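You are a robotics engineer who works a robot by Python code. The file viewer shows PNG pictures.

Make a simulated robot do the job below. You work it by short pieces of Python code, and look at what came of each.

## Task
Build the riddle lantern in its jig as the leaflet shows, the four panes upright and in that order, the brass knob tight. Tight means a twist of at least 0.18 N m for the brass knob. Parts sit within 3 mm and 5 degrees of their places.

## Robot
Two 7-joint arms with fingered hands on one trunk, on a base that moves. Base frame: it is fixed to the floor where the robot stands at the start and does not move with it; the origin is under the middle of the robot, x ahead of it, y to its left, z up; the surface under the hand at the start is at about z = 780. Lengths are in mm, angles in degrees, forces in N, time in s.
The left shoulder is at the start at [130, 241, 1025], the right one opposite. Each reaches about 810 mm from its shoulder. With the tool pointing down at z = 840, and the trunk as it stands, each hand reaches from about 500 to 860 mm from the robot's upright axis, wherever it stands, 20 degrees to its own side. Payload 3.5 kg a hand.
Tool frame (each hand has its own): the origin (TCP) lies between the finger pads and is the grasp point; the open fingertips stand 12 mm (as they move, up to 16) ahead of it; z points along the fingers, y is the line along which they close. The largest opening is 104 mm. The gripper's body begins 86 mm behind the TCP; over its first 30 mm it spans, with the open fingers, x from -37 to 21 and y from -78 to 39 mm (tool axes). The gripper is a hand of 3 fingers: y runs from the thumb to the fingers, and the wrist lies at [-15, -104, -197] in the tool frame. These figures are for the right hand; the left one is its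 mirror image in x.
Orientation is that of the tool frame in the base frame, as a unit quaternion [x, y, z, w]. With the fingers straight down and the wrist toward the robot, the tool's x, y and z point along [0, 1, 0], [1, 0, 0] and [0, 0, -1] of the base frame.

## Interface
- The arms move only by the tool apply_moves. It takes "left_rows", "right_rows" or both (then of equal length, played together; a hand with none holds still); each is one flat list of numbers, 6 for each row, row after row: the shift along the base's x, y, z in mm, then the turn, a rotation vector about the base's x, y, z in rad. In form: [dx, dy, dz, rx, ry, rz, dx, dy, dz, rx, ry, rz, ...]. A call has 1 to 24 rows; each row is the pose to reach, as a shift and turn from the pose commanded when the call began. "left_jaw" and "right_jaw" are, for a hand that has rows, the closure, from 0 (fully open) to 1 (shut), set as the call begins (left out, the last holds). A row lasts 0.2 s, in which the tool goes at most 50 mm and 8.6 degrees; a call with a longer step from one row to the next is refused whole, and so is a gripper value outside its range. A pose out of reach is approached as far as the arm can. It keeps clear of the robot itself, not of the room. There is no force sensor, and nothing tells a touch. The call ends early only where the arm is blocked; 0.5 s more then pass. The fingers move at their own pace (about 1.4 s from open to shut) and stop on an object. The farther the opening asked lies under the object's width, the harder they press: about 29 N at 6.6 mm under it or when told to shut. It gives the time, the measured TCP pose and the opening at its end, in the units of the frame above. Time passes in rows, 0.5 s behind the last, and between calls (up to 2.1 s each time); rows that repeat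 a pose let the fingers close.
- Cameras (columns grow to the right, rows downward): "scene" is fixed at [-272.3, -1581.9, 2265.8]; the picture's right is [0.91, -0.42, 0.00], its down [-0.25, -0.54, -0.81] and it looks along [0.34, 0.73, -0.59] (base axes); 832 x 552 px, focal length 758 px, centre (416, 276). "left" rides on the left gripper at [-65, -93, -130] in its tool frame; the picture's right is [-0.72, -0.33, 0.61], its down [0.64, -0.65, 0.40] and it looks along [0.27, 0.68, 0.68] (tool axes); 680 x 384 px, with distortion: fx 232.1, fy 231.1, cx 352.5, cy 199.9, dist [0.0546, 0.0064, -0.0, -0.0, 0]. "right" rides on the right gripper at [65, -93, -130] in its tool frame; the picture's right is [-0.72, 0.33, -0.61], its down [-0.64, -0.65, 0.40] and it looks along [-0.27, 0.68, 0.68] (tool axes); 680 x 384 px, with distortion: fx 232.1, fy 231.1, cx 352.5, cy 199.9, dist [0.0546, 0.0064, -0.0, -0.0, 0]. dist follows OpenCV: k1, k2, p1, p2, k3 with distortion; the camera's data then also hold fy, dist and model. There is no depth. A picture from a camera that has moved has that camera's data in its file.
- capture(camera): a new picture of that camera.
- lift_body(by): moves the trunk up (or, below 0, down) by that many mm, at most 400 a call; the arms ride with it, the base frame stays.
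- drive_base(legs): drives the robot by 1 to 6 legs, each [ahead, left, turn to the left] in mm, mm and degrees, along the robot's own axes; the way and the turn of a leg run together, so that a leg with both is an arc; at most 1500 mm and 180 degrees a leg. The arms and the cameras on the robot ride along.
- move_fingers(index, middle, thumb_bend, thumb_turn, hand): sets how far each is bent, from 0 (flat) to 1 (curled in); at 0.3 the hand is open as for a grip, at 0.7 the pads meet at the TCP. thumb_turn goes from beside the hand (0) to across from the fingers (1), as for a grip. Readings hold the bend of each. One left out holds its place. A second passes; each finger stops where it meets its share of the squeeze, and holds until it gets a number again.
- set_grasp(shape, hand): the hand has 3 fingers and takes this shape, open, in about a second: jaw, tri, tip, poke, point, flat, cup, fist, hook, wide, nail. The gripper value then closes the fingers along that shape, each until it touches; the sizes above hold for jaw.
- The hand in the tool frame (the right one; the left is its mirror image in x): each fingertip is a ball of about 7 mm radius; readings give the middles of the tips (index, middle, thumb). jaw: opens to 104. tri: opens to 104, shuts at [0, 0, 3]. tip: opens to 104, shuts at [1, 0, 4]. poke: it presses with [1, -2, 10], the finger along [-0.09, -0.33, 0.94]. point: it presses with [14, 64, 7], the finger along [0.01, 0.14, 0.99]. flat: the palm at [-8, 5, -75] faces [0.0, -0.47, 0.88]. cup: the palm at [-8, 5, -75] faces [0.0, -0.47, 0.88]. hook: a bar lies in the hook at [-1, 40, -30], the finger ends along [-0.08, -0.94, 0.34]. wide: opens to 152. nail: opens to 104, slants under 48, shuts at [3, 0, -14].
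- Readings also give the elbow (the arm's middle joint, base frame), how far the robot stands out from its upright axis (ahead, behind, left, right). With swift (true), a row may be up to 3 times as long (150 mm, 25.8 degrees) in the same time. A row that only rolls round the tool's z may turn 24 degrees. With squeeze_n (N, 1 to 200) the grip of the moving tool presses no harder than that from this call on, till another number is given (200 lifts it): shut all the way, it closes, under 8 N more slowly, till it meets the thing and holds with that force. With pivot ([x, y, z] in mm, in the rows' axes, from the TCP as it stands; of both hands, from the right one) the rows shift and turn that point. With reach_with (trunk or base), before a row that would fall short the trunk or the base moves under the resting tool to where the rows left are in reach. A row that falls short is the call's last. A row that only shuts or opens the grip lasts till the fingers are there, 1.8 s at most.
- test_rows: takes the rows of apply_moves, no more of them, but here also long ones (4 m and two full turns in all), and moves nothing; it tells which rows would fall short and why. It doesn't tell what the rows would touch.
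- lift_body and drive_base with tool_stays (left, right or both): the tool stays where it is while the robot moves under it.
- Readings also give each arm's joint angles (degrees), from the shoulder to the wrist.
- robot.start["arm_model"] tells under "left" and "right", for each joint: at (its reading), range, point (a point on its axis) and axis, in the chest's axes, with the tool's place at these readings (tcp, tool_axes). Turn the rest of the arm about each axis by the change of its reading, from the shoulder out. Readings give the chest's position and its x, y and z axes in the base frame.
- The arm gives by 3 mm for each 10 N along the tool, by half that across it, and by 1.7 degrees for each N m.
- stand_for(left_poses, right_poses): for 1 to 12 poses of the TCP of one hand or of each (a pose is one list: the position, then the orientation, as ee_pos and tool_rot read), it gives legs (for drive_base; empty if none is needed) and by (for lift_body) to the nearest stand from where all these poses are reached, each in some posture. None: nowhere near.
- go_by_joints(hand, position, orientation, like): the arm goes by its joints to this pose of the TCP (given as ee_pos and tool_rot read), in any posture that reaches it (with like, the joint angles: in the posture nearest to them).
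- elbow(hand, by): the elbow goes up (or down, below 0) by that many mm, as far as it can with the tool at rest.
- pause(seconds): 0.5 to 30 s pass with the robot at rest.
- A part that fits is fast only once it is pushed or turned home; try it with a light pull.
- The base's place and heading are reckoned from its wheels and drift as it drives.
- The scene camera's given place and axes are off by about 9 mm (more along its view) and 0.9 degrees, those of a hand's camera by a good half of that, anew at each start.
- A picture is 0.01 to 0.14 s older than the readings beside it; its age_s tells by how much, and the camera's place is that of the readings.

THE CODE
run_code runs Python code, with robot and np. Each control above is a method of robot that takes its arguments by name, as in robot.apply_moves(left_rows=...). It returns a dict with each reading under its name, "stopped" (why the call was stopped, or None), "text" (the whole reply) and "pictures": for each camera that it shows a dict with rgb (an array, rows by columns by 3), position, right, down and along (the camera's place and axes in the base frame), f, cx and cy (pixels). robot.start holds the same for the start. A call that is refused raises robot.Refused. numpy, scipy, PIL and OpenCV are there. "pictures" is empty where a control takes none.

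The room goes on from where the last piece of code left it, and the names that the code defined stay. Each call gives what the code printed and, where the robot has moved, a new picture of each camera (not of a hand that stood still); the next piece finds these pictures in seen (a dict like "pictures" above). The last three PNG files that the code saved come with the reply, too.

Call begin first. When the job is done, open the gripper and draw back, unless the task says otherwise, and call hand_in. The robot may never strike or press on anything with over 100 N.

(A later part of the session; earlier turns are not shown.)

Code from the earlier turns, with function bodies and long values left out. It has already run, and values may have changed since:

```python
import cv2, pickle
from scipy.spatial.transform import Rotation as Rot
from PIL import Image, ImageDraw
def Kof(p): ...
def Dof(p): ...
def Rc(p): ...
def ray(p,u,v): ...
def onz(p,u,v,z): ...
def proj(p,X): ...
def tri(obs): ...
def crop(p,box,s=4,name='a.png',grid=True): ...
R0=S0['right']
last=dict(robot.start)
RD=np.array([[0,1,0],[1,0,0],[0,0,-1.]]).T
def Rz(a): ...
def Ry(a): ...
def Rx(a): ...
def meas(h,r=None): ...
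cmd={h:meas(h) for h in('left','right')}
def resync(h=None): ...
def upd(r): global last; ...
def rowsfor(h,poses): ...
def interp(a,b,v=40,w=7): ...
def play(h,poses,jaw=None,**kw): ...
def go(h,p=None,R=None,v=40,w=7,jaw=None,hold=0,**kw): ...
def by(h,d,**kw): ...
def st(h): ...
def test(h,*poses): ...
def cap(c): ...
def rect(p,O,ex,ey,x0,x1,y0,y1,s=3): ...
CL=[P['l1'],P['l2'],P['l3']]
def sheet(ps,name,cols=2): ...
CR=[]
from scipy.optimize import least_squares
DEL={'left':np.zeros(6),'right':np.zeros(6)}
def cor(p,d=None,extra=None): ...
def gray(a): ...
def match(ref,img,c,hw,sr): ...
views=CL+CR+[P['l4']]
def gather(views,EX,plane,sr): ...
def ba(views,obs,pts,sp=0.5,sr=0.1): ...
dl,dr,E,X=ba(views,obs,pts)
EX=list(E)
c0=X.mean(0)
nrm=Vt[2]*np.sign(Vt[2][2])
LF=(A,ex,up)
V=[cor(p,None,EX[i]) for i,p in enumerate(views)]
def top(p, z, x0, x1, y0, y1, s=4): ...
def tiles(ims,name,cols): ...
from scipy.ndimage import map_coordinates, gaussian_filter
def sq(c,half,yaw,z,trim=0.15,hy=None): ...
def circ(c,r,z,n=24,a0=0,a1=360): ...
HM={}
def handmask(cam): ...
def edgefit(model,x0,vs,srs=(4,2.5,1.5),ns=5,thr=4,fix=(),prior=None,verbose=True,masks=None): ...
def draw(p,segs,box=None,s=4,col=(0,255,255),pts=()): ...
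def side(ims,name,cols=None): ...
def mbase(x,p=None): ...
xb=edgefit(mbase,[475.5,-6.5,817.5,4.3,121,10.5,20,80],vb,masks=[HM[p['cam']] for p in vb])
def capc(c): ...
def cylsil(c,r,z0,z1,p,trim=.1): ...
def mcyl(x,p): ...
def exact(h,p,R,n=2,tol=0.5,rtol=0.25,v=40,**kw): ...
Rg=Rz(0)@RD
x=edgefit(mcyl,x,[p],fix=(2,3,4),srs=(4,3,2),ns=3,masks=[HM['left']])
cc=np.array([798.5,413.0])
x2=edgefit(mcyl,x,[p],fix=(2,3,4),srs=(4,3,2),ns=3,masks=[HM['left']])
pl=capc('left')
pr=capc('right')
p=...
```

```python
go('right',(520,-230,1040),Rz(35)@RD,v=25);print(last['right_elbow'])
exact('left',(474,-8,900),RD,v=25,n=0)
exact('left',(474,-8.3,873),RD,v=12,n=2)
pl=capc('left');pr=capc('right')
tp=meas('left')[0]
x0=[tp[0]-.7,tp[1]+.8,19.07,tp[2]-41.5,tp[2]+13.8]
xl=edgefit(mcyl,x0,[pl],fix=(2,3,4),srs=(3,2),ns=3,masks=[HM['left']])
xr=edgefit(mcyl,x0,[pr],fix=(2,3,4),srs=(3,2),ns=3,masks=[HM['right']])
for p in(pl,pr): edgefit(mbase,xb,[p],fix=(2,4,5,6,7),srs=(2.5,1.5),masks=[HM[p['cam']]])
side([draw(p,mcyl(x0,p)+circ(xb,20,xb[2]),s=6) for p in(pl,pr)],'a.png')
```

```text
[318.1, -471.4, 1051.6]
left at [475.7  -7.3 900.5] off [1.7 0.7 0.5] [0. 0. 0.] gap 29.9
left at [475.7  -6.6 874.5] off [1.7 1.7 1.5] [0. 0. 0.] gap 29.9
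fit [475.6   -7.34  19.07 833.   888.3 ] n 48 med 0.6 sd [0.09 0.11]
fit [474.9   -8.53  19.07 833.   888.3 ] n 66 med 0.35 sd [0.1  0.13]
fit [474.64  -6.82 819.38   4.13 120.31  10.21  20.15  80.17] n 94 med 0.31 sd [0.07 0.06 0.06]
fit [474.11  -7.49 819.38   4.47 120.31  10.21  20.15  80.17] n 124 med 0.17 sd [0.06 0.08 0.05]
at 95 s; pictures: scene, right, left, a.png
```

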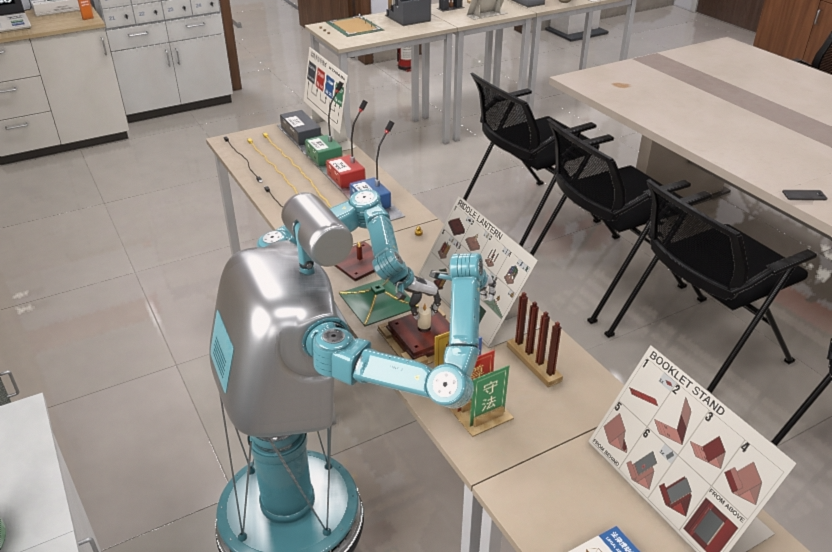

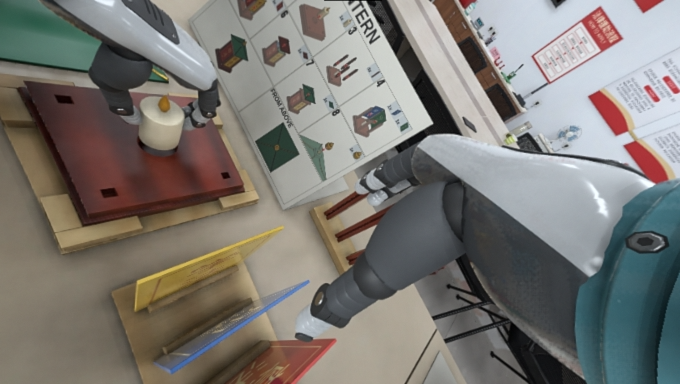

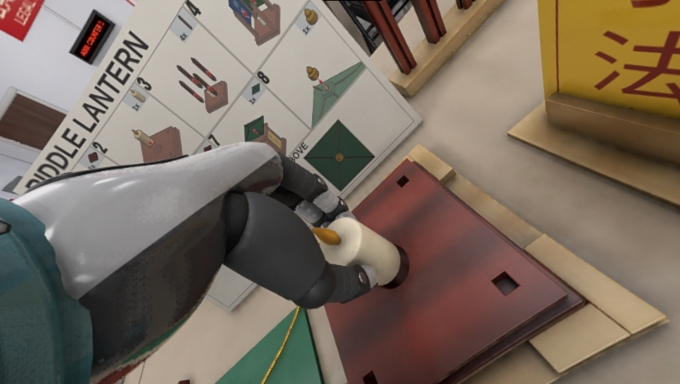

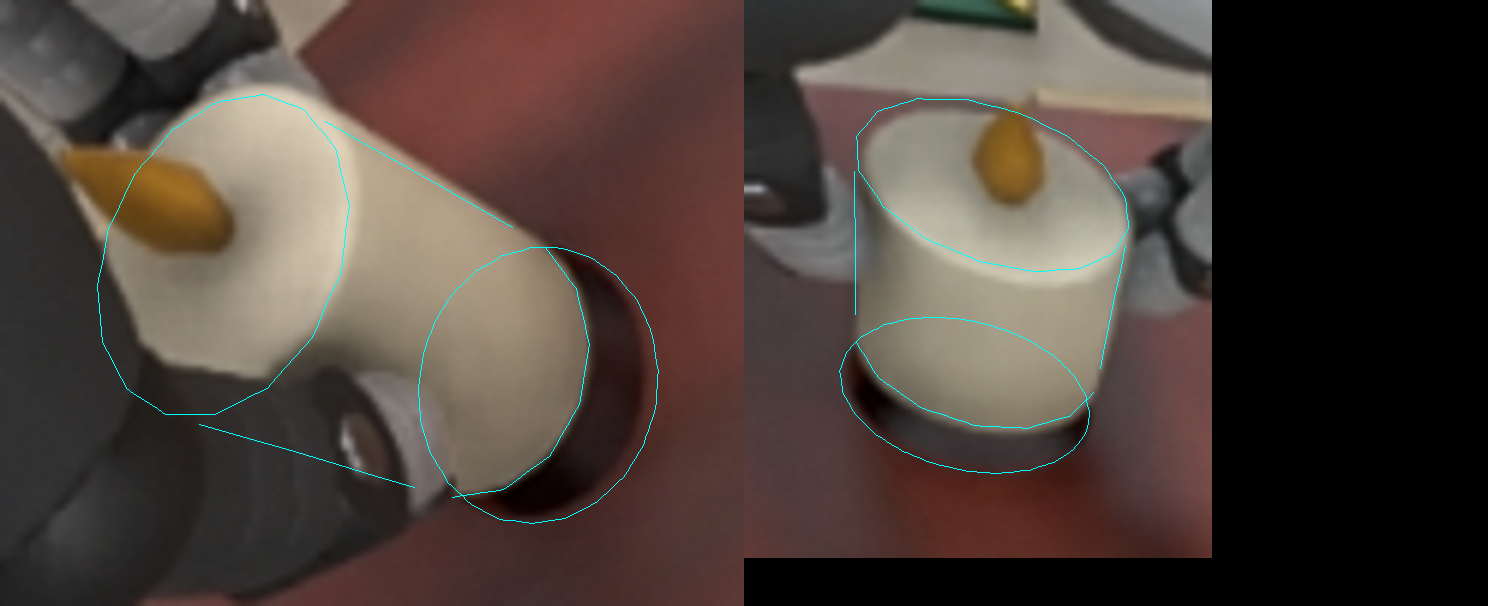

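```python
def xf(S,o,R): return [(o+R@a,o+R@b) for a,b in S]
def tiltR(a,b): return Rot.from_rotvec(np.radians([a,b,0])).as_matrix()
def mcylT(x,p):
    o=np.array(x[:3]);R=tiltR(x[3],x[4]);q={'position':R.T@(p['position']-o)}
    return xf(mcyl([0,0,x[5],0,x[6]],q),o,R)
mk=HM['left'].copy();mk[262:310,300:380]=1
xT=edgefit(mcylT,[475,-7,833,0,0,19.07,55.3],[pl,pr],fix=(5,6),srs=(3,2,1.5),ns=3,masks=[mk,HM['right']])
side([draw(p,mcylT(xT,p)+circ(xb,20,xb[2]),s=6) for p in(pl,pr)],'a.png')
print(meas('left')[0],cmd['left'][0])
upd(robot.pause(seconds=1));print('pause',meas('left')[0],last['chest position'])
for d in[(0,0,3),(-1,0,0),(-1,0,0),(0,-1,0),(0,-1,0),(0,1,0),(0,1,0),(1,0,0),(1,0,0),(0,0,-1),(0,0,-1)]:
    by('left',d,hold=1);print(d,meas('left')[0]-cmd['left'][0],last['chest position'],last['left_joint angles'])
```

```text
fit [474.74  -6.49 832.8    1.21   0.9   19.07  55.3 ] n 110 med 0.4 sd [0.16 0.19 0.21 0.23 0.19]
[475.7  -6.6 874.5] [476.   -8.5 875.1]
pause [475.6  -6.6 874.5] [102.5, -0.7, 1051.5]
(0, 0, 3) [-0.5  0.2  0.7] [102.5, -0.7, 1051.5] [115.2, 13.6, -91.7, 119.3, 61.9, -96.0, 104.7]
(-1, 0, 0) [-1.4  1.1 -0.6] [102.5, -0.7, 1051.5] [115.2, 13.5, -91.7, 119.5, 61.9, -96.2, 105.0]
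(-1, 0, 0) [-0.5  1.  -0.7] [102.5, -0.7, 1051.5] [115.2, 13.5, -91.7, 119.5, 61.9, -96.2, 105.0]
(0, -1, 0) [-0.4  0.6 -1.1] [102.5, -0.7, 1051.5] [115.2, 13.2, -91.7, 119.4, 61.9, -96.3, 105.1]
(0, -1, 0) [ 0.   0.1 -0.8] [102.6, -0.7, 1051.5] [115.1, 13.1, -91.7, 119.1, 61.8, -96.2, 105.0]
(0, 1, 0) [ 0.2  0.9 -0.3] [102.5, -0.6, 1051.5] [115.1, 13.3, -91.8, 119.2, 61.7, -96.1, 104.9]
(0, 1, 0) [ 0.7 -0.  -1.9] [102.5, -0.6, 1051.5] [115.1, 13.5, -91.8, 119.5, 61.7, -96.1, 105.0]
(1, 0, 0) [-0.2 -0.6 -0.6] [102.5, -0.7, 1051.5] [115.1, 13.3, -91.7, 119.2, 61.8, -96.2, 104.8]
(1, 0, 0) [-1.1  0.5 -1.8] [102.5, -0.7, 1051.5] [115.0, 13.5, -91.8, 119.3, 61.6, -96.0, 104.7]
(0, 0, -1) [-0.1  0.3 -0.8] [102.6, -0.7, 1051.5] [114.9, 13.5, -91.8, 119.0, 61.5, -95.9, 104.6]
(0, 0, -1) [ 1.5  0.7 -1.8] [102.5, -0.7, 1051.5] [114.8, 13.5, -92.0, 119.0, 61.3, -95.9, 104.6]
at 101 s; pictures: scene, a.png
```

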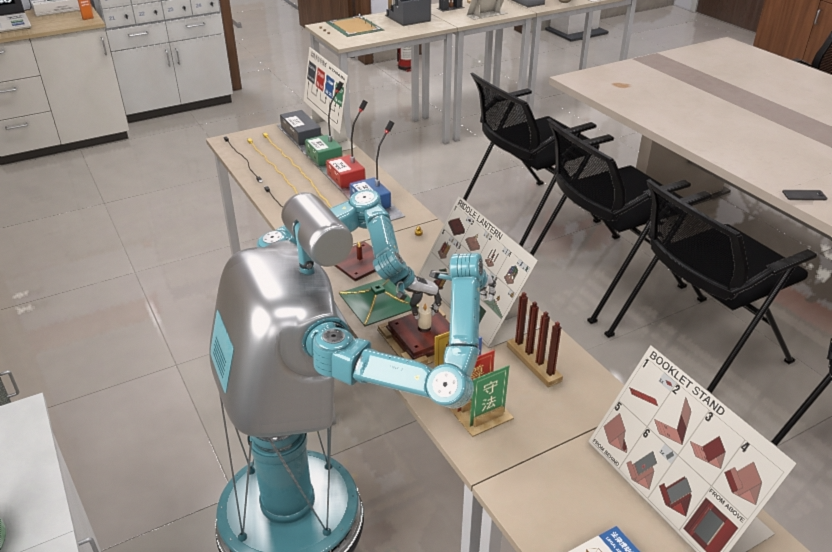

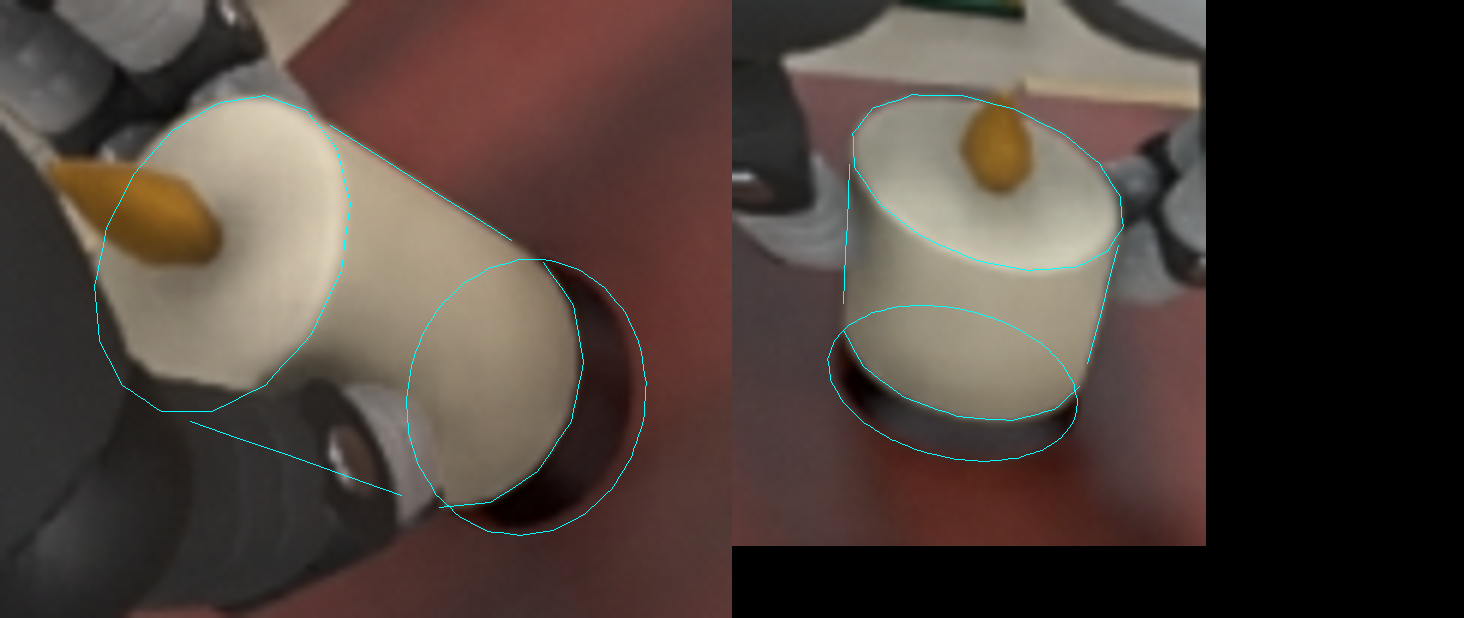

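```python
# refit the leaflet plane without the outliers, make a mosaic, and redo the adjustment with planar points
good=np.abs((X-c0)@nrm)<3;c0=X[good].mean(0);U,S_,Vt=np.linalg.svd(X[good]-c0);nrm=Vt[2]*np.sign(Vt[2][2]);print(((X[good]-c0)@nrm).std(),nrm)
A=LF[0]-nrm*((LF[0]-c0)@nrm);ex=np.cross([0,0,1],nrm);ex/=np.linalg.norm(ex);ex*=-np.sign(ex[1]);up=np.cross(nrm,ex);up*=np.sign(up[2]);LF=(A,ex,up);print(LF)
MS=2;MB=(-20,440,-325,20)
def lrect(p):
    return rect(p,LF[0],LF[1],-LF[2],*MB,MS)
def lweight(p):
    xs=np.arange(MB[0],MB[1],1/MS);ys=np.arange(MB[2],MB[3],1/MS);Xg,Yg=np.meshgrid(xs,ys);W=(LF[0]+Xg[...,None]*LF[1]-Yg[...,None]*LF[2]).reshape(-1,3)
    uv=proj(p,W);d=W-p['position'];dist=np.linalg.norm(d,axis=1);dep=d@p['along']
    ok=(uv[:,0]>6)&(uv[:,0]<674)&(uv[:,1]>6)&(uv[:,1]<378)&(dep>1)
    ok&=~HM[p['cam']][np.clip(uv[:,1],0,383).astype(int),np.clip(uv[:,0],0,679).astype(int)]
    w=ok*(np.abs(d@nrm)/dist/np.maximum(dep,1)*200)**3
    return cv2.erode(w.reshape(Xg.shape).astype(np.float32),np.ones((5,5)))
num=0;den=0
for p in V:
    g=gray(lrect(p));w=lweight(p);m=np.median(g[w>0]);num=num+g/m*w*180;den=den+w
MOS=(num/(den+1e-9)).astype(np.float32);Image.fromarray(np.clip(MOS,0,255).astype(np.uint8)).save('a.png')
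MOSb=cv2.GaussianBlur(MOS,(0,0),1.0)
mk_=np.zeros(MOS.shape,np.uint8);mk_[(325-296)*2+20:(325-8)*2-16,(20+8)*2+16:(20+408)*2-16]=255
FP=cv2.goodFeaturesToTrack(cv2.GaussianBlur(MOS,(0,0),1.5),140,0.005,34,mask=mk_,blockSize=21)[:,0].astype(int);print(len(FP))
FW=np.array([LF[0]+LF[1]*(c[0]/MS+MB[0])-LF[2]*(c[1]/MS+MB[2]) for c in FP])
def lobs(p,sr=14,ncc=0.9):
    g=cv2.GaussianBlur(gray(lrect(p)),(0,0),0.7);out=[];u0=proj(p,FW);dep=(FW-p['position'])@p['along']
    for k,c in enumerate(FP):
        if not(12<u0[k,0]<668 and 12<u0[k,1]<372 and dep[k]>30): continue
        m=match(MOSb,g,tuple(c),18,sr)
        if m and m[2]>ncc:
            W=LF[0]+LF[1]*(m[0]/MS+MB[0])-LF[2]*(m[1]/MS+MB[2]);out.append((k,*proj(p,W)[0]))
    return np.array(out).reshape(-1,3)
def eobs(p,S,sr=2,ns=5,thr=5,mask=None):
    S=np.array(S);t=(np.arange(ns)+.5)/ns;W=(S[:,0,None]+(S[:,1]-S[:,0])[:,None]*t[None,:,None]).reshape(-1,3);D=np.repeat(S[:,1]-S[:,0],ns,0);D/=np.linalg.norm(D,axis=1)[:,None]
    ims=[gaussian_filter(np.sqrt(p['rgb'][...,c].astype(float))*16,0.5) for c in range(3)]
    u=proj(p,W);d=proj(p,W+D*.1)-u;d/=np.linalg.norm(d,axis=1)[:,None];n=np.c_[-d[:,1],d[:,0]]
    ts=np.arange(-sr-.5,sr+.51,.125);q=u[:,None]+n[:,None]*ts[None,:,None];g=0
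    for c in range(3):
        pr=map_coordinates(ims[c],[q[...,1],q[...,0]],order=1,mode='nearest');g=g+(pr[:,8:]-pr[:,:-8])**2
    g=np.sqrt(g/3);tt=ts[4:-4];k=g.argmax(1);gm=g.max(1)
    w=np.clip(g-0.6*gm[:,None],0,None)*(np.abs(tt[None]-tt[k][:,None])<1.2);te=(w*tt).sum(1)/(w.sum(1)+1e-9)
    ok=(gm>thr)&(k>0)&(k<len(tt)-1)&(u[:,0]>5)&(u[:,0]<675)&(u[:,1]>5)&(u[:,1]<379)&((W-p['position'])@p['along']>10)
    if mask is not None: ok&=~mask[np.clip(u[:,1],0,383).astype(int),np.clip(u[:,0],0,679).astype(int)]
    return ok,W,u+n*te[:,None],n
# joint adjustment: mounts, focal scale, per-view poses, plane pose, base model
LO=[lobs(p) for p in V];print([len(o) for o in LO])
BO=[eobs(p,mbase(xb),2,mask=HM[p['cam']]) for p in V]
def bpts(x):
    S=np.array(mbase(x));t=(np.arange(5)+.5)/5;return (S[:,0,None]+(S[:,1]-S[:,0])[:,None]*t[None,:,None]).reshape(-1,3)
sc_=np.array([1,1,1,.01,.01,.01]);n=len(views)
def fj(x,fs=True):
    D={'left':x[:6]*sc_,'right':x[6:12]*sc_};ff={'left':x[12],'right':x[13]};T=x[14:21];b=x[21:29];E=x[29:].reshape(n,6)
    W=c0+(FW-c0)@Rot.from_rotvec(T[3:6]*.01).as_matrix().T*(1+T[6]*.01)+T[:3];Wb=bpts(b);r=[]
    for i,p in enumerate(views):
        q=cor(p,D[p['cam']],E[i]*sc_);s=1+ff[p['cam']]*.01;q['f']=p['f']*s;q['fy']=p['fy']*s
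        if len(LO[i]): r.append((proj(q,W[LO[i][:,0].astype(int)])-LO[i][:,1:]).ravel()/.15)
        ok,_,e,nn=BO[i];r.append(((proj(q,Wb)-e)*nn).sum(1)[ok]/.5)
    return np.concatenate(r+[(E[:,:3]/.55).ravel(),(E[:,3:]*.01/np.radians(.08)).ravel(),x[12:14]/(5 if fs else 1e-3)])
x0=np.r_[DEL['left']/sc_,DEL['right']/sc_,0,0,np.zeros(7),xb,(np.array(EX)/sc_).ravel()]
rj=least_squares(fj,x0,loss='soft_l1',f_scale=1.5,max_nfev=15)
xj=rj.x;print(xj[:6],xj[6:12],'f',xj[12:14],'T',xj[14:21],'base',xj[21:29],np.median(np.abs(rj.fun)));print(DEL['left']/sc_,DEL['right']/sc_)
print(xj[29:].reshape(n,6).std(0))
```

```text
0.16538345040043326 [-0.86 -0.07  0.5 ]
(array([593.86, 292.69, 788.81]), array([ 0.08, -1.  ,  0.  ]), array([0.5 , 0.04, 0.87]))
94
[50, 60, 45, 50, 62, 18, 73, 47, 65, 53, 59, 58, 60, 56, 61, 35, 74, 50, 69, 45, 56, 55]
[ 2.68  0.13 -2.36  0.37  0.8  -0.18] [ 1.14  2.07 -3.52 -1.13  0.29  0.31] f [0.02 0.24] T [-0.1  -0.05 -0.01 -0.03  0.04 -0.03  0.07] base [472.94  -7.86 819.58   4.31 120.39  10.27  20.16  80.31] 0.25625874392555187
[ 2.71  0.12 -1.98  0.39  0.76 -0.17] [ 1.22  2.11 -2.62 -1.09  0.27  0.28]
[0.57 0.46 0.43 0.08 0.08 0.09]
at 101 s; pictures: a.png
```

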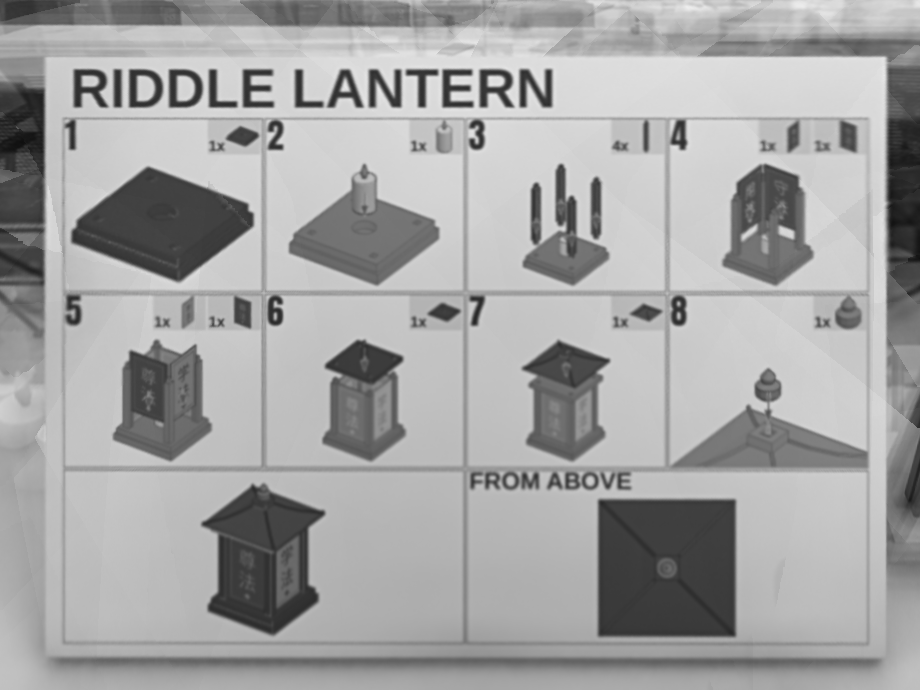

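```python
rj=least_squares(lambda x:fj(x,False),np.r_[xj[:12],0,0,xj[14:]],loss='soft_l1',f_scale=1.5,max_nfev=15);xj=rj.x
DEL['left']=xj[:6]*sc_;DEL['right']=xj[6:12]*sc_;T=xj[14:21];xb=xj[21:29].copy();EX=list(xj[29:].reshape(n,6)*sc_);print(xj[:12],T,xb)
FWt=c0+(FW-c0)@Rot.from_rotvec(T[3:6]*.01).as_matrix().T*(1+T[6]*.01)+T[:3]
V=[cor(p,None,EX[i]) for i,p in enumerate(views)]
# nominal mounts, from the readings
MT={}
for cam,Cs in(('left',CL),('right',CR)):
    Rm=Rot.from_matrix([p['R'].T@Rc(p) for p in Cs]).mean().as_matrix();tm=np.mean([p['R'].T@(p['position']-p['tcp']) for p in Cs],0)
    MT[cam]=(tm+Rm@DEL[cam][:3],Rm@Rot.from_rotvec(DEL[cam][3:]).as_matrix());print(cam,tm,MT[cam][0])
def toolof(q):
    t,Rm=MT[q['cam']];R=Rc(q)@Rm.T;return q['position']-R@t,R
BASEEDGES=lambda: mbase(xb)
def locate(q,usebase=True,sr=14,sp=0.8,verbose=True,extra=None):
    raw=q['raw'];E=np.zeros(6);lo=lobs(q,sr)
    for it in range(2):
        qq=cor(raw,None,E*sc_)
        bo=eobs(qq,BASEEDGES(),2 if it==0 else 1.5,mask=HM[q['cam']]) if usebase and (it==1 or len(lo)<6) else None
        def f(E):
            c=cor(raw,None,E*sc_);r=[E[:3]/sp,E[3:]*.01/np.radians(.12)]
            if len(lo): r.append((proj(c,FWt[lo[:,0].astype(int)])-lo[:,1:]).ravel()/.15)
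            if bo is not None: r.append(((proj(c,bo[1])-bo[2])*bo[3]).sum(1)[bo[0]]/.5)
            return np.concatenate(r)
        r=least_squares(f,E,loss='cauchy' if it else 'soft_l1',f_scale=1.5);E=r.x
    c=cor(raw,None,E*sc_);c['raw']=raw;c['T']=toolof(c)
    if verbose: print(q['cam'],'loc n',len(lo),'E',E[:3],np.degrees(E[3:]*.01),'tool',c['T'][0],'cmd',cmd[q['cam']][0])
    return c
def look(c,**k): return locate(capc(c),**k)
pl=look('left');pr=look('right')
xT=edgefit(mcylT,[476,-7,833,1,1,19.07,55.3],[pl,pr],fix=(5,6),srs=(3,2,1.5),ns=3,masks=[mk,HM['right']])
side([draw(p,mcylT(xT,p)+circ(xb,20,xb[2]),s=6) for p in(pl,pr)],'a.png')
```

```text
[ 2.7   0.02 -2.2   0.34  0.79 -0.17  1.31  2.1  -2.8  -1.13  0.24  0.32] [ 0.07 -0.06 -0.09 -0.01  0.05 -0.03  0.08] [473.09  -7.87 819.5    4.3  120.35  10.26  20.15  80.28]
left [ -65.47  -93.3  -129.68] [ -67.99  -95.7  -129.51]
right [  64.03  -93.5  -130.35] [  62.49  -96.35 -132.21]
left loc n 42 E [-1.48 -0.76  0.37] [-0.04  0.04  0.01] tool [476.44  -8.64 874.81] cmd [476.   -8.5 876.1]
right loc n 65 E [-1.11 -0.63  1.44] [-0.03  0.07 -0.14] tool [ 518.52 -230.66 1039.87] cmd [ 520. -230. 1040.]
fit [474.77  -8.21 832.48   0.56   0.51  19.07  55.3 ] n 113 med 0.2 sd [0.16 0.13 0.22 0.15 0.18]
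at 101 s; pictures: a.png
```

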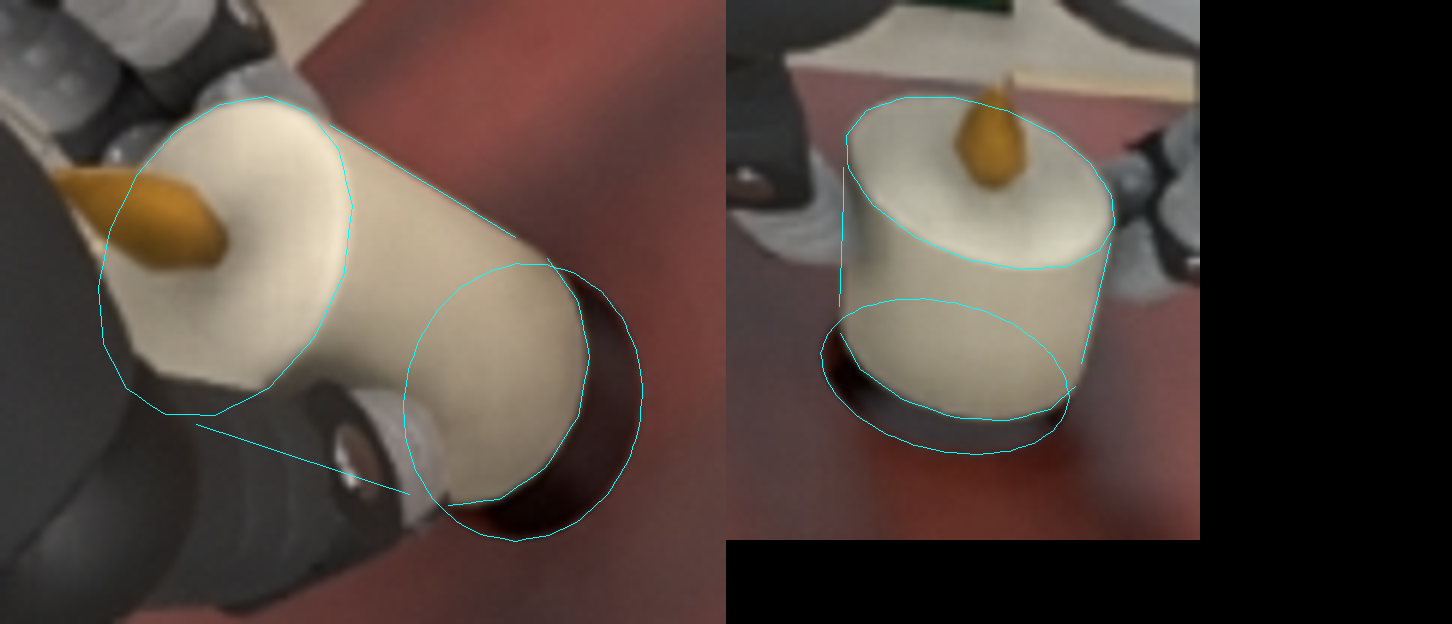

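```python
def mseat(x,p):
    d=p['position'][:2]-xb[:2];a=np.degrees(np.arctan2(d[1],d[0]))+180
    return circ(xb,19.9,x[0],8,a-50,a+50)
for z0 in (807,810,813): edgefit(mseat,[z0],[V[i] for i in(3,5,7,10)],srs=(4,3,2),ns=2)
def candle():
    global xT,pl,pr
    pl=look('left');pr=look('right',verbose=False)
    x0=xT.copy();x0[:3]+=pl['T'][0]-candle.t;candle.t=pl['T'][0]
    xT=edgefit(mcylT,x0,[pl,pr],fix=(5,6),srs=(3,2,1.5),ns=3,masks=[mk,HM['right']])
    side([draw(p,mcylT(xT,p)+circ(xb,20,xb[2]),s=6) for p in(pl,pr)],'a.png')
candle.t=pl['T'][0]
by('left',(-1.7,.3,-10),v=5,hold=1);candle()
```

```text
fit [804.58] n 62 med 0.3 sd [0.17]
fit [818.99] n 64 med 0.08 sd [0.09]
fit [818.99] n 64 med 0.08 sd [0.09]
left loc n 45 E [ 0.02 -0.17 -1.48] [ 0.01 -0.04 -0.04] tool [474.08  -8.78 864.93] cmd [474.3  -8.2 866.1]
fit [472.73  -8.18 822.26   0.64   0.35  19.07  55.3 ] n 115 med 0.2 sd [0.16 0.13 0.19 0.15 0.17]
at 102 s; pictures: scene, left, a.png
```

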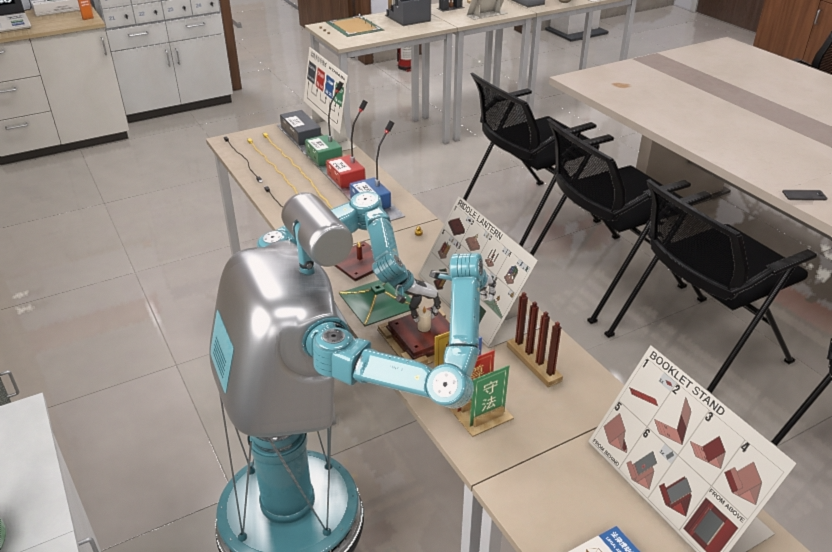

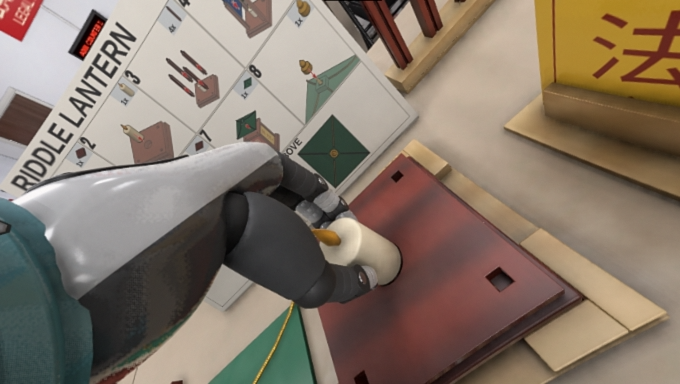

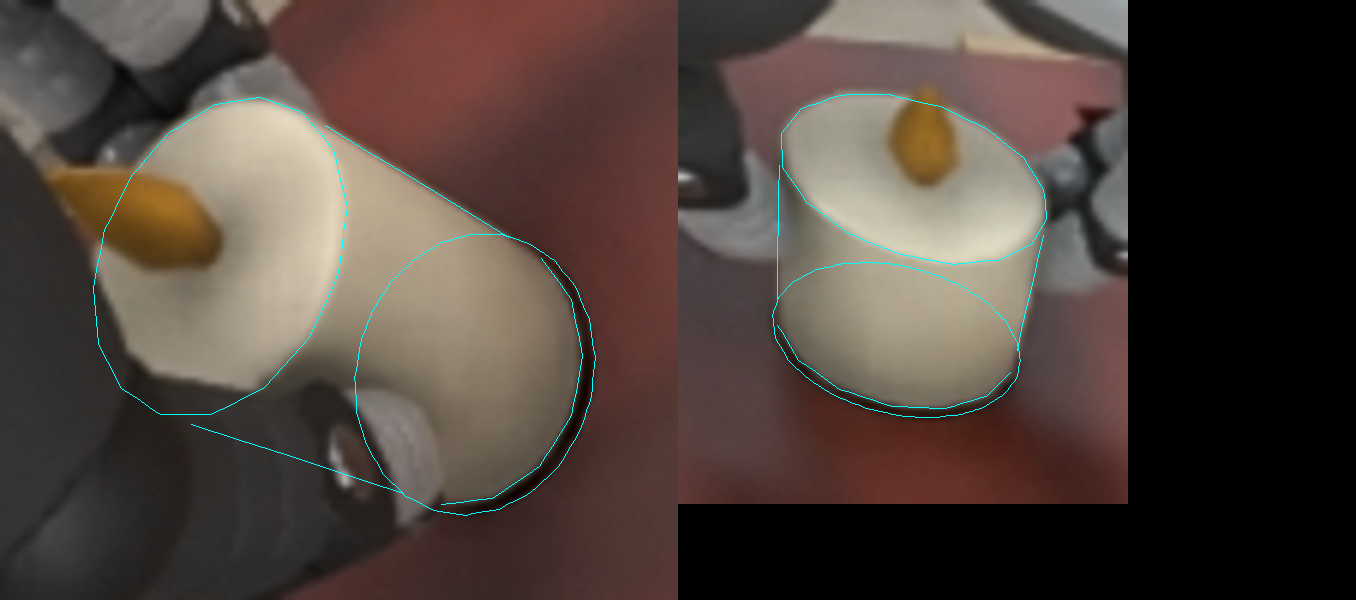

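```python
def mcylTop(x,p): return mcylT(x,p)[:18]
def candle():
    global xT,pl,pr
    pl=look('left');pr=look('right',verbose=False)
    x0=xT.copy();x0[:3]+=pl['T'][0]-candle.t;candle.t=pl['T'][0]
    xT=edgefit(mcylTop,x0,[pl,pr],fix=(5,6),srs=(3,2,1.5),ns=3,masks=[mk,HM['right']])
    side([draw(p,mcylTop(xT,p)+circ(xb,20,xb[2]),s=6) for p in(pl,pr)],'a.png')
candle.t=pl['T'][0]
d0=pl['T'][0][2]-cmd['left'][0][2]
for i in range(5):
    z0=xT[2]
    by('left',(.3 if i==0 else 0,.3 if i==0 else 0,-4),v=2,hold=1);candle()
    if z0-xT[2]<2.5: print('touch');break
```

```text
left loc n 42 E [-1.67 -0.44  1.64] [-0.02  0.02 -0.09] tool [474.68  -7.62 859.83] cmd [474.6  -7.9 862.1]
fit [473.7   -6.96 817.73   0.73  -0.27  19.07  55.3 ] n 80 med 0.19 sd [0.3  0.36 0.19 0.35 0.29]
left loc n 44 E [-0.66 -1.27 -0.8 ] [ 0.07  0.02 -0.06] tool [475.26  -7.8  855.88] cmd [474.6  -7.9 858.1]
fit [474.36  -6.91 813.84   1.04  -0.39  19.07  55.3 ] n 80 med 0.12 sd [0.26 0.27 0.18 0.27 0.26]
left loc n 42 E [ 0.32 -1.03  0.18] [ 0.05  0.05 -0.03] tool [475.11  -8.56 851.79] cmd [474.6  -7.9 854.1]
fit [474.21  -7.39 809.68   1.26  -0.32  19.07  55.3 ] n 80 med 0.16 sd [0.26 0.43 0.19 0.39 0.26]
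left loc n 43 E [-0.97 -0.21 -0.37] [0.05 0.1  0.01] tool [474.34  -8.41 848.34] cmd [474.6  -7.9 850.1]
fit [473.37  -7.96 806.36   0.34  -0.31  19.07  55.3 ] n 82 med 0.16 sd [0.24 0.3  0.19 0.29 0.24]
left loc n 42 E [-1.43 -0.46  0.05] [-0.04  0.06  0.02] tool [474.44  -8.62 847.67] cmd [474.6  -7.9 846.1]
fit [473.57  -8.05 806.16   0.33  -0.47  19.07  55.3 ] n 81 med 0.14 sd [0.3  0.3  0.19 0.29 0.29]
touch
at 106 s; pictures: scene, left, a.png
```

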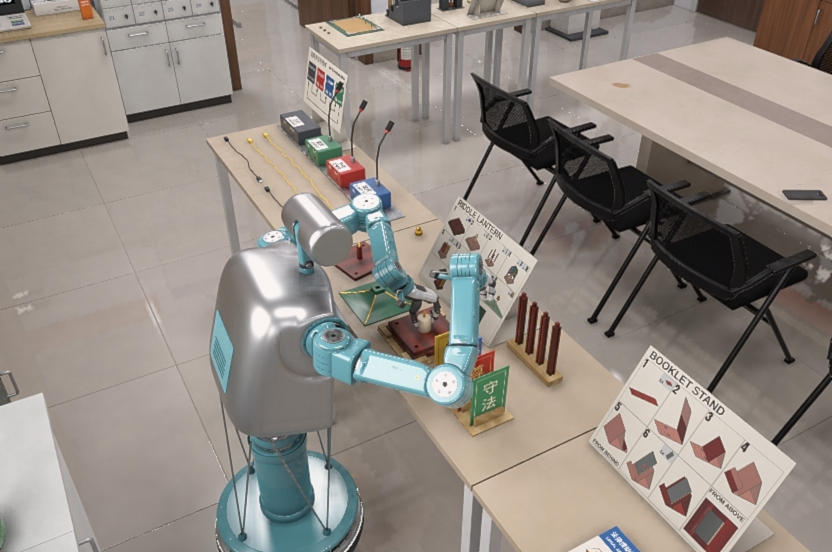

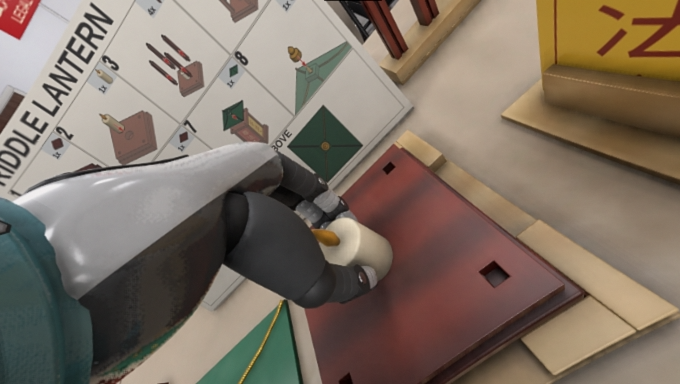

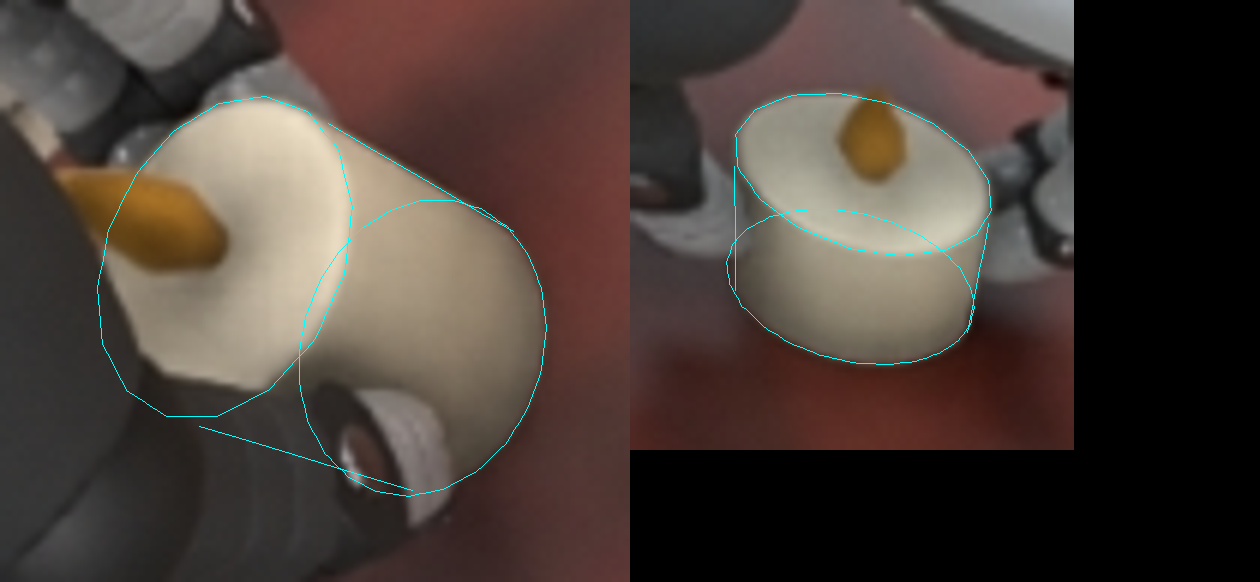

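```python
by('left',(0,0,-3),v=2,hold=1);candle()
by('left',(0,0,6),v=3,hold=0)
go('left',jaw=0.35,hold=2);candle()
by('left',(0,0,70),v=20)
go('left',(450,130,1000),v=35,jaw=0.0)
pl=look('left');pr=look('right')
xT=edgefit(mcylTop,xT,[pl,pr],fix=(5,6),srs=(3,2,1.5),ns=3,masks=[HM['left'],HM['right']])
side([draw(p,mcylTop(xT,p)+circ(xb,20,xb[2]),s=6) for p in(pl,pr)],'a.png')
```

```text
left loc n 42 E [-1.37 -0.53 -0.07] [-0.04  0.05  0.03] tool [474.37  -8.8  847.18] cmd [474.6  -7.9 843.1]
fit [473.57  -8.18 806.29   0.37  -0.56  19.07  55.3 ] n 81 med 0.12 sd [0.25 0.29 0.19 0.28 0.24]
left loc n 42 E [-0.92  0.37 -0.32] [-0.04  0.11 -0.03] tool [473.65  -9.34 848.4 ] cmd [474.6  -7.9 849.1]
fit [472.76  -8.34 806.42   0.32  -0.15  19.07  55.3 ] n 80 med 0.11 sd [0.32 0.27 0.17 0.27 0.31]
left loc n 69 E [-0.9   0.7   0.04] [-0.05  0.01 -0.09] tool [452.83 131.18 997.54] cmd [ 450.  130. 1000.]
right loc n 65 E [-0.74 -1.88  1.17] [-0.05  0.08 -0.04] tool [ 518.57 -230.95 1039.78] cmd [ 520. -230. 1040.]
fit [472.68  -8.45 806.65   0.19  -0.26  19.07  55.3 ] n 105 med 0.11 sd [0.26 0.25 0.12 0.28 0.29]
at 112 s; pictures: scene, left, a.png
```

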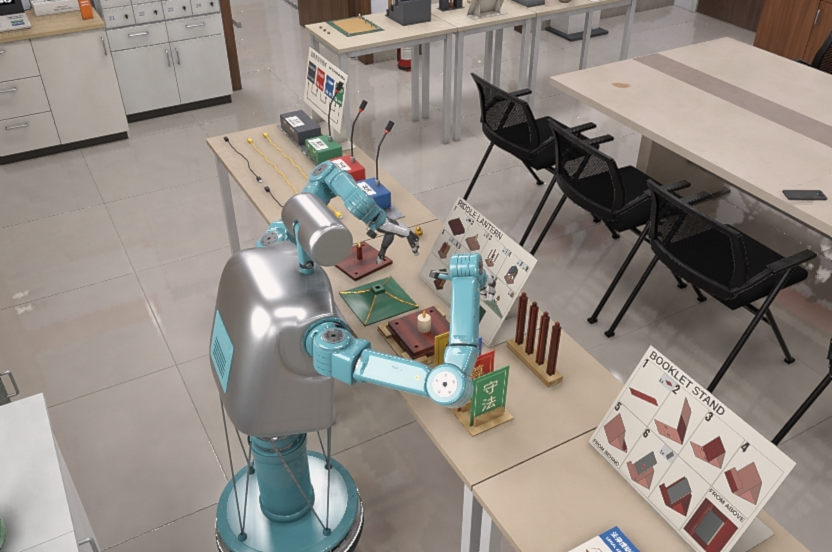

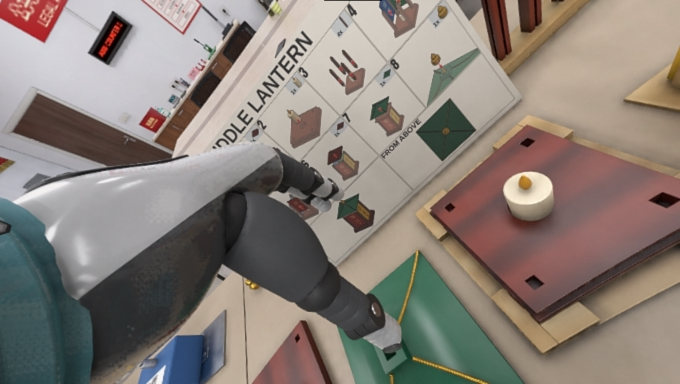

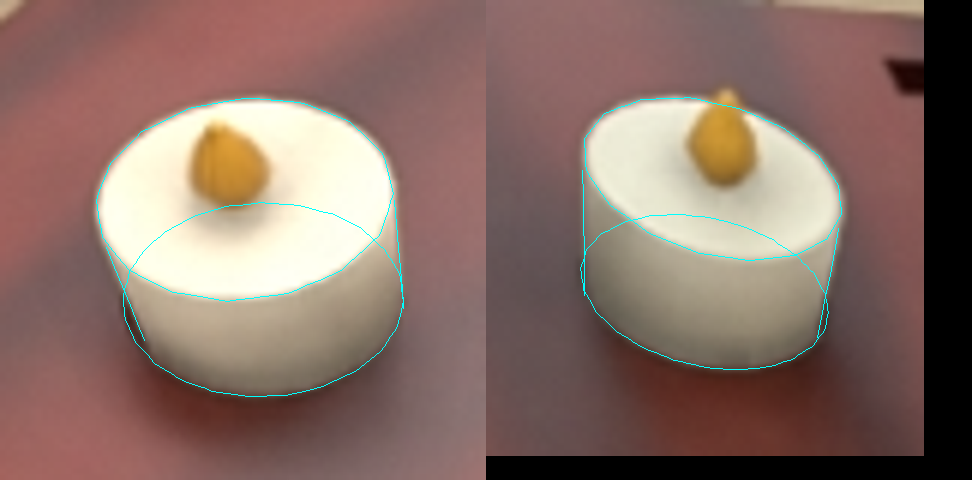

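```python
go('left',(450,330,1000),v=40)
r=upd(robot.lift_body(by=90)); resync(); st('left');st('right')
R0['cam']='right';R0c=cor(R0)
print(onz(R0c,270,210,800),onz(R0c,329,247,800))
cs=[((600,-300,1060),Rz(0)@RD),((640,-380,1030),Rz(0)@RD),((680,-420,1020),Rz(25)@RD),((640,-230,1040),Rz(-35)@RD)]
for c in cs: test('right',c)
PP=[]
for c in cs:
    r=go('right',c[0],c[1],hold=1,v=30);PP.append(look('right',usebase=False));print(last['right_elbow'])
    if r.get('stopped'): break
sheet(PP,'a.png')
```

```text
left pos [ 450.7  329.9 1087.5] err [0. 0. 0.] roterr [0. 0. 0.] gap 103.0 j [86.2, 72.8, -39.9, 125.6, 78.7, -97.8, 45.6] t 115.5
right pos [ 520.6 -228.7 1129.5] err [0. 0. 0.] roterr [0. 0. 0.] gap 103.4 j [91.2, 44.7, -36.4, 102.0, 80.9, -101.6, 14.2] t 115.5
[ 704.92 -163.28  800.  ] [ 720.91 -325.6   800.  ]
every row is in reach
right fingertips at the last pose, as now bent (base frame): [[657.0, -295.0, 1058.0], [658.0, -312.0, 1057.0], [540.0, -301.0, 1059.0]]
every row is in reach
right fingertips at the last pose, as now bent (base frame): [[697.0, -375.0, 1028.0], [698.0, -392.0, 1027.0], [580.0, -381.0, 1029.0]]
every row is in reach
right fingertips at the last pose, as now bent (base frame): [[729.0, -391.0, 1018.0], [737.0, -406.0, 1017.0], [626.0, -446.0, 1019.0]]
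every row is in reach
right fingertips at the last pose, as now bent (base frame): [[690.0, -259.0, 1038.0], [681.0, -274.0, 1037.0], [591.0, -197.0, 1039.0]]
right loc n 15 E [ 0.38 -1.93  0.51] [ 0.06 -0.11 -0.  ] tool [ 597.23 -303.4  1060.74] cmd [ 600. -300. 1060.]
[303.9, -447.3, 1097.5]
right loc n 0 E [0. 0. 0.] [0. 0. 0.] tool [ 639.11 -379.69 1029.45] cmd [ 640. -380. 1030.]
[296.7, -453.3, 1091.6]
right loc n 0 E [0. 0. 0.] [0. 0. 0.] tool [ 678.49 -421.3  1020.31] cmd [ 680. -420. 1020.]
[329.8, -415.7, 1129.4]
right loc n 7 E [-0.22 -1.26  0.93] [ 0.   -0.04 -0.04] tool [ 639.17 -234.02 1043.48] cmd [ 640. -230. 1040.]
[362.2, -351.5, 1103.4]
at 122 s; pictures: scene, right, left, a.png
```

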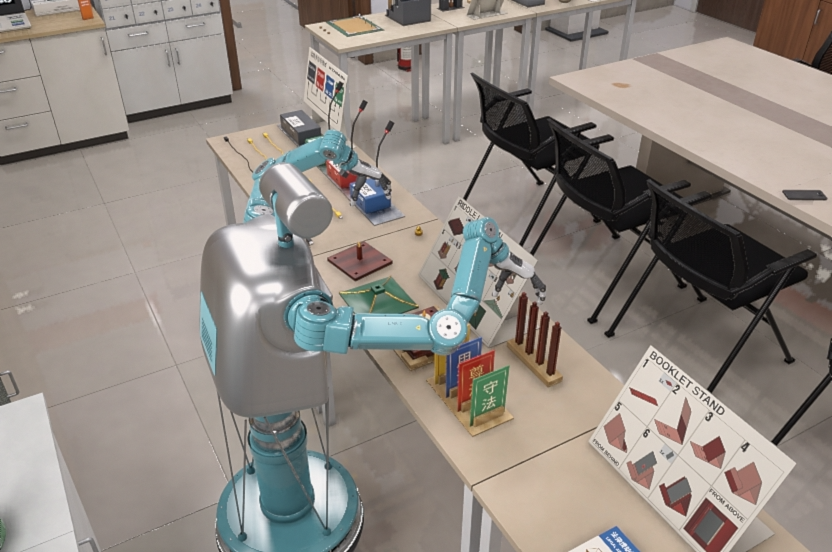

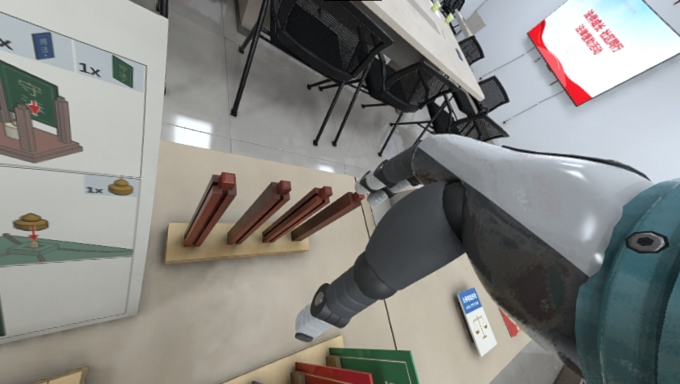

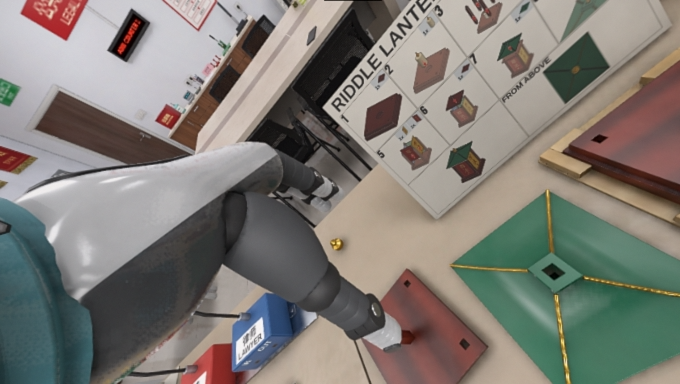

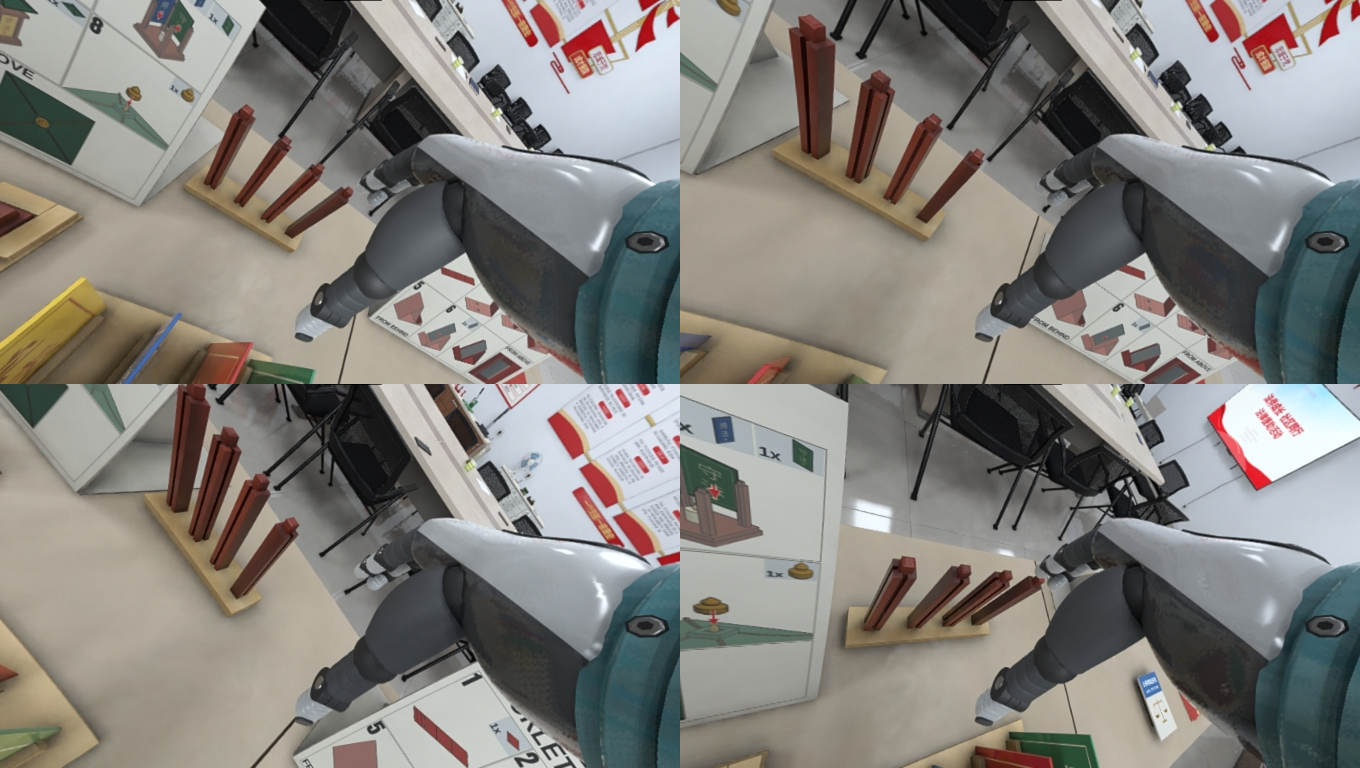

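```python
tops=[[(246,107),(130,19),None,(228,177)],[(285,141),(202,74),(229,47),(284,183)],[(318,167),(253,117),(262,94),(327,189)],[(348,189),(298,151),(292,137),(359,196)]]
PT=[]
for t in tops:
    X_,e=tri([(PP[i],*uv) for i,uv in enumerate(t) if uv]);print(X_,e);PT.append(X_)
crop(PP[1],(80,0,320,250),6,'a.png');crop(PP[3],(160,160,380,270),7,'b.png');crop(PP[2],(130,0,320,240),6,'c.png')
```

```text
[ 704.67 -164.89  987.51] [0.28 0.47 0.74]
[ 709.86 -214.37  985.08] [2.54 1.88 1.44 1.7 ]
[ 713.41 -263.74  984.81] [1.69 1.84 0.77 1.52]
[ 716.4  -312.69  985.65] [0.32 2.16 1.38 2.1 ]
at 122 s; pictures: a.png, b.png, c.png
```

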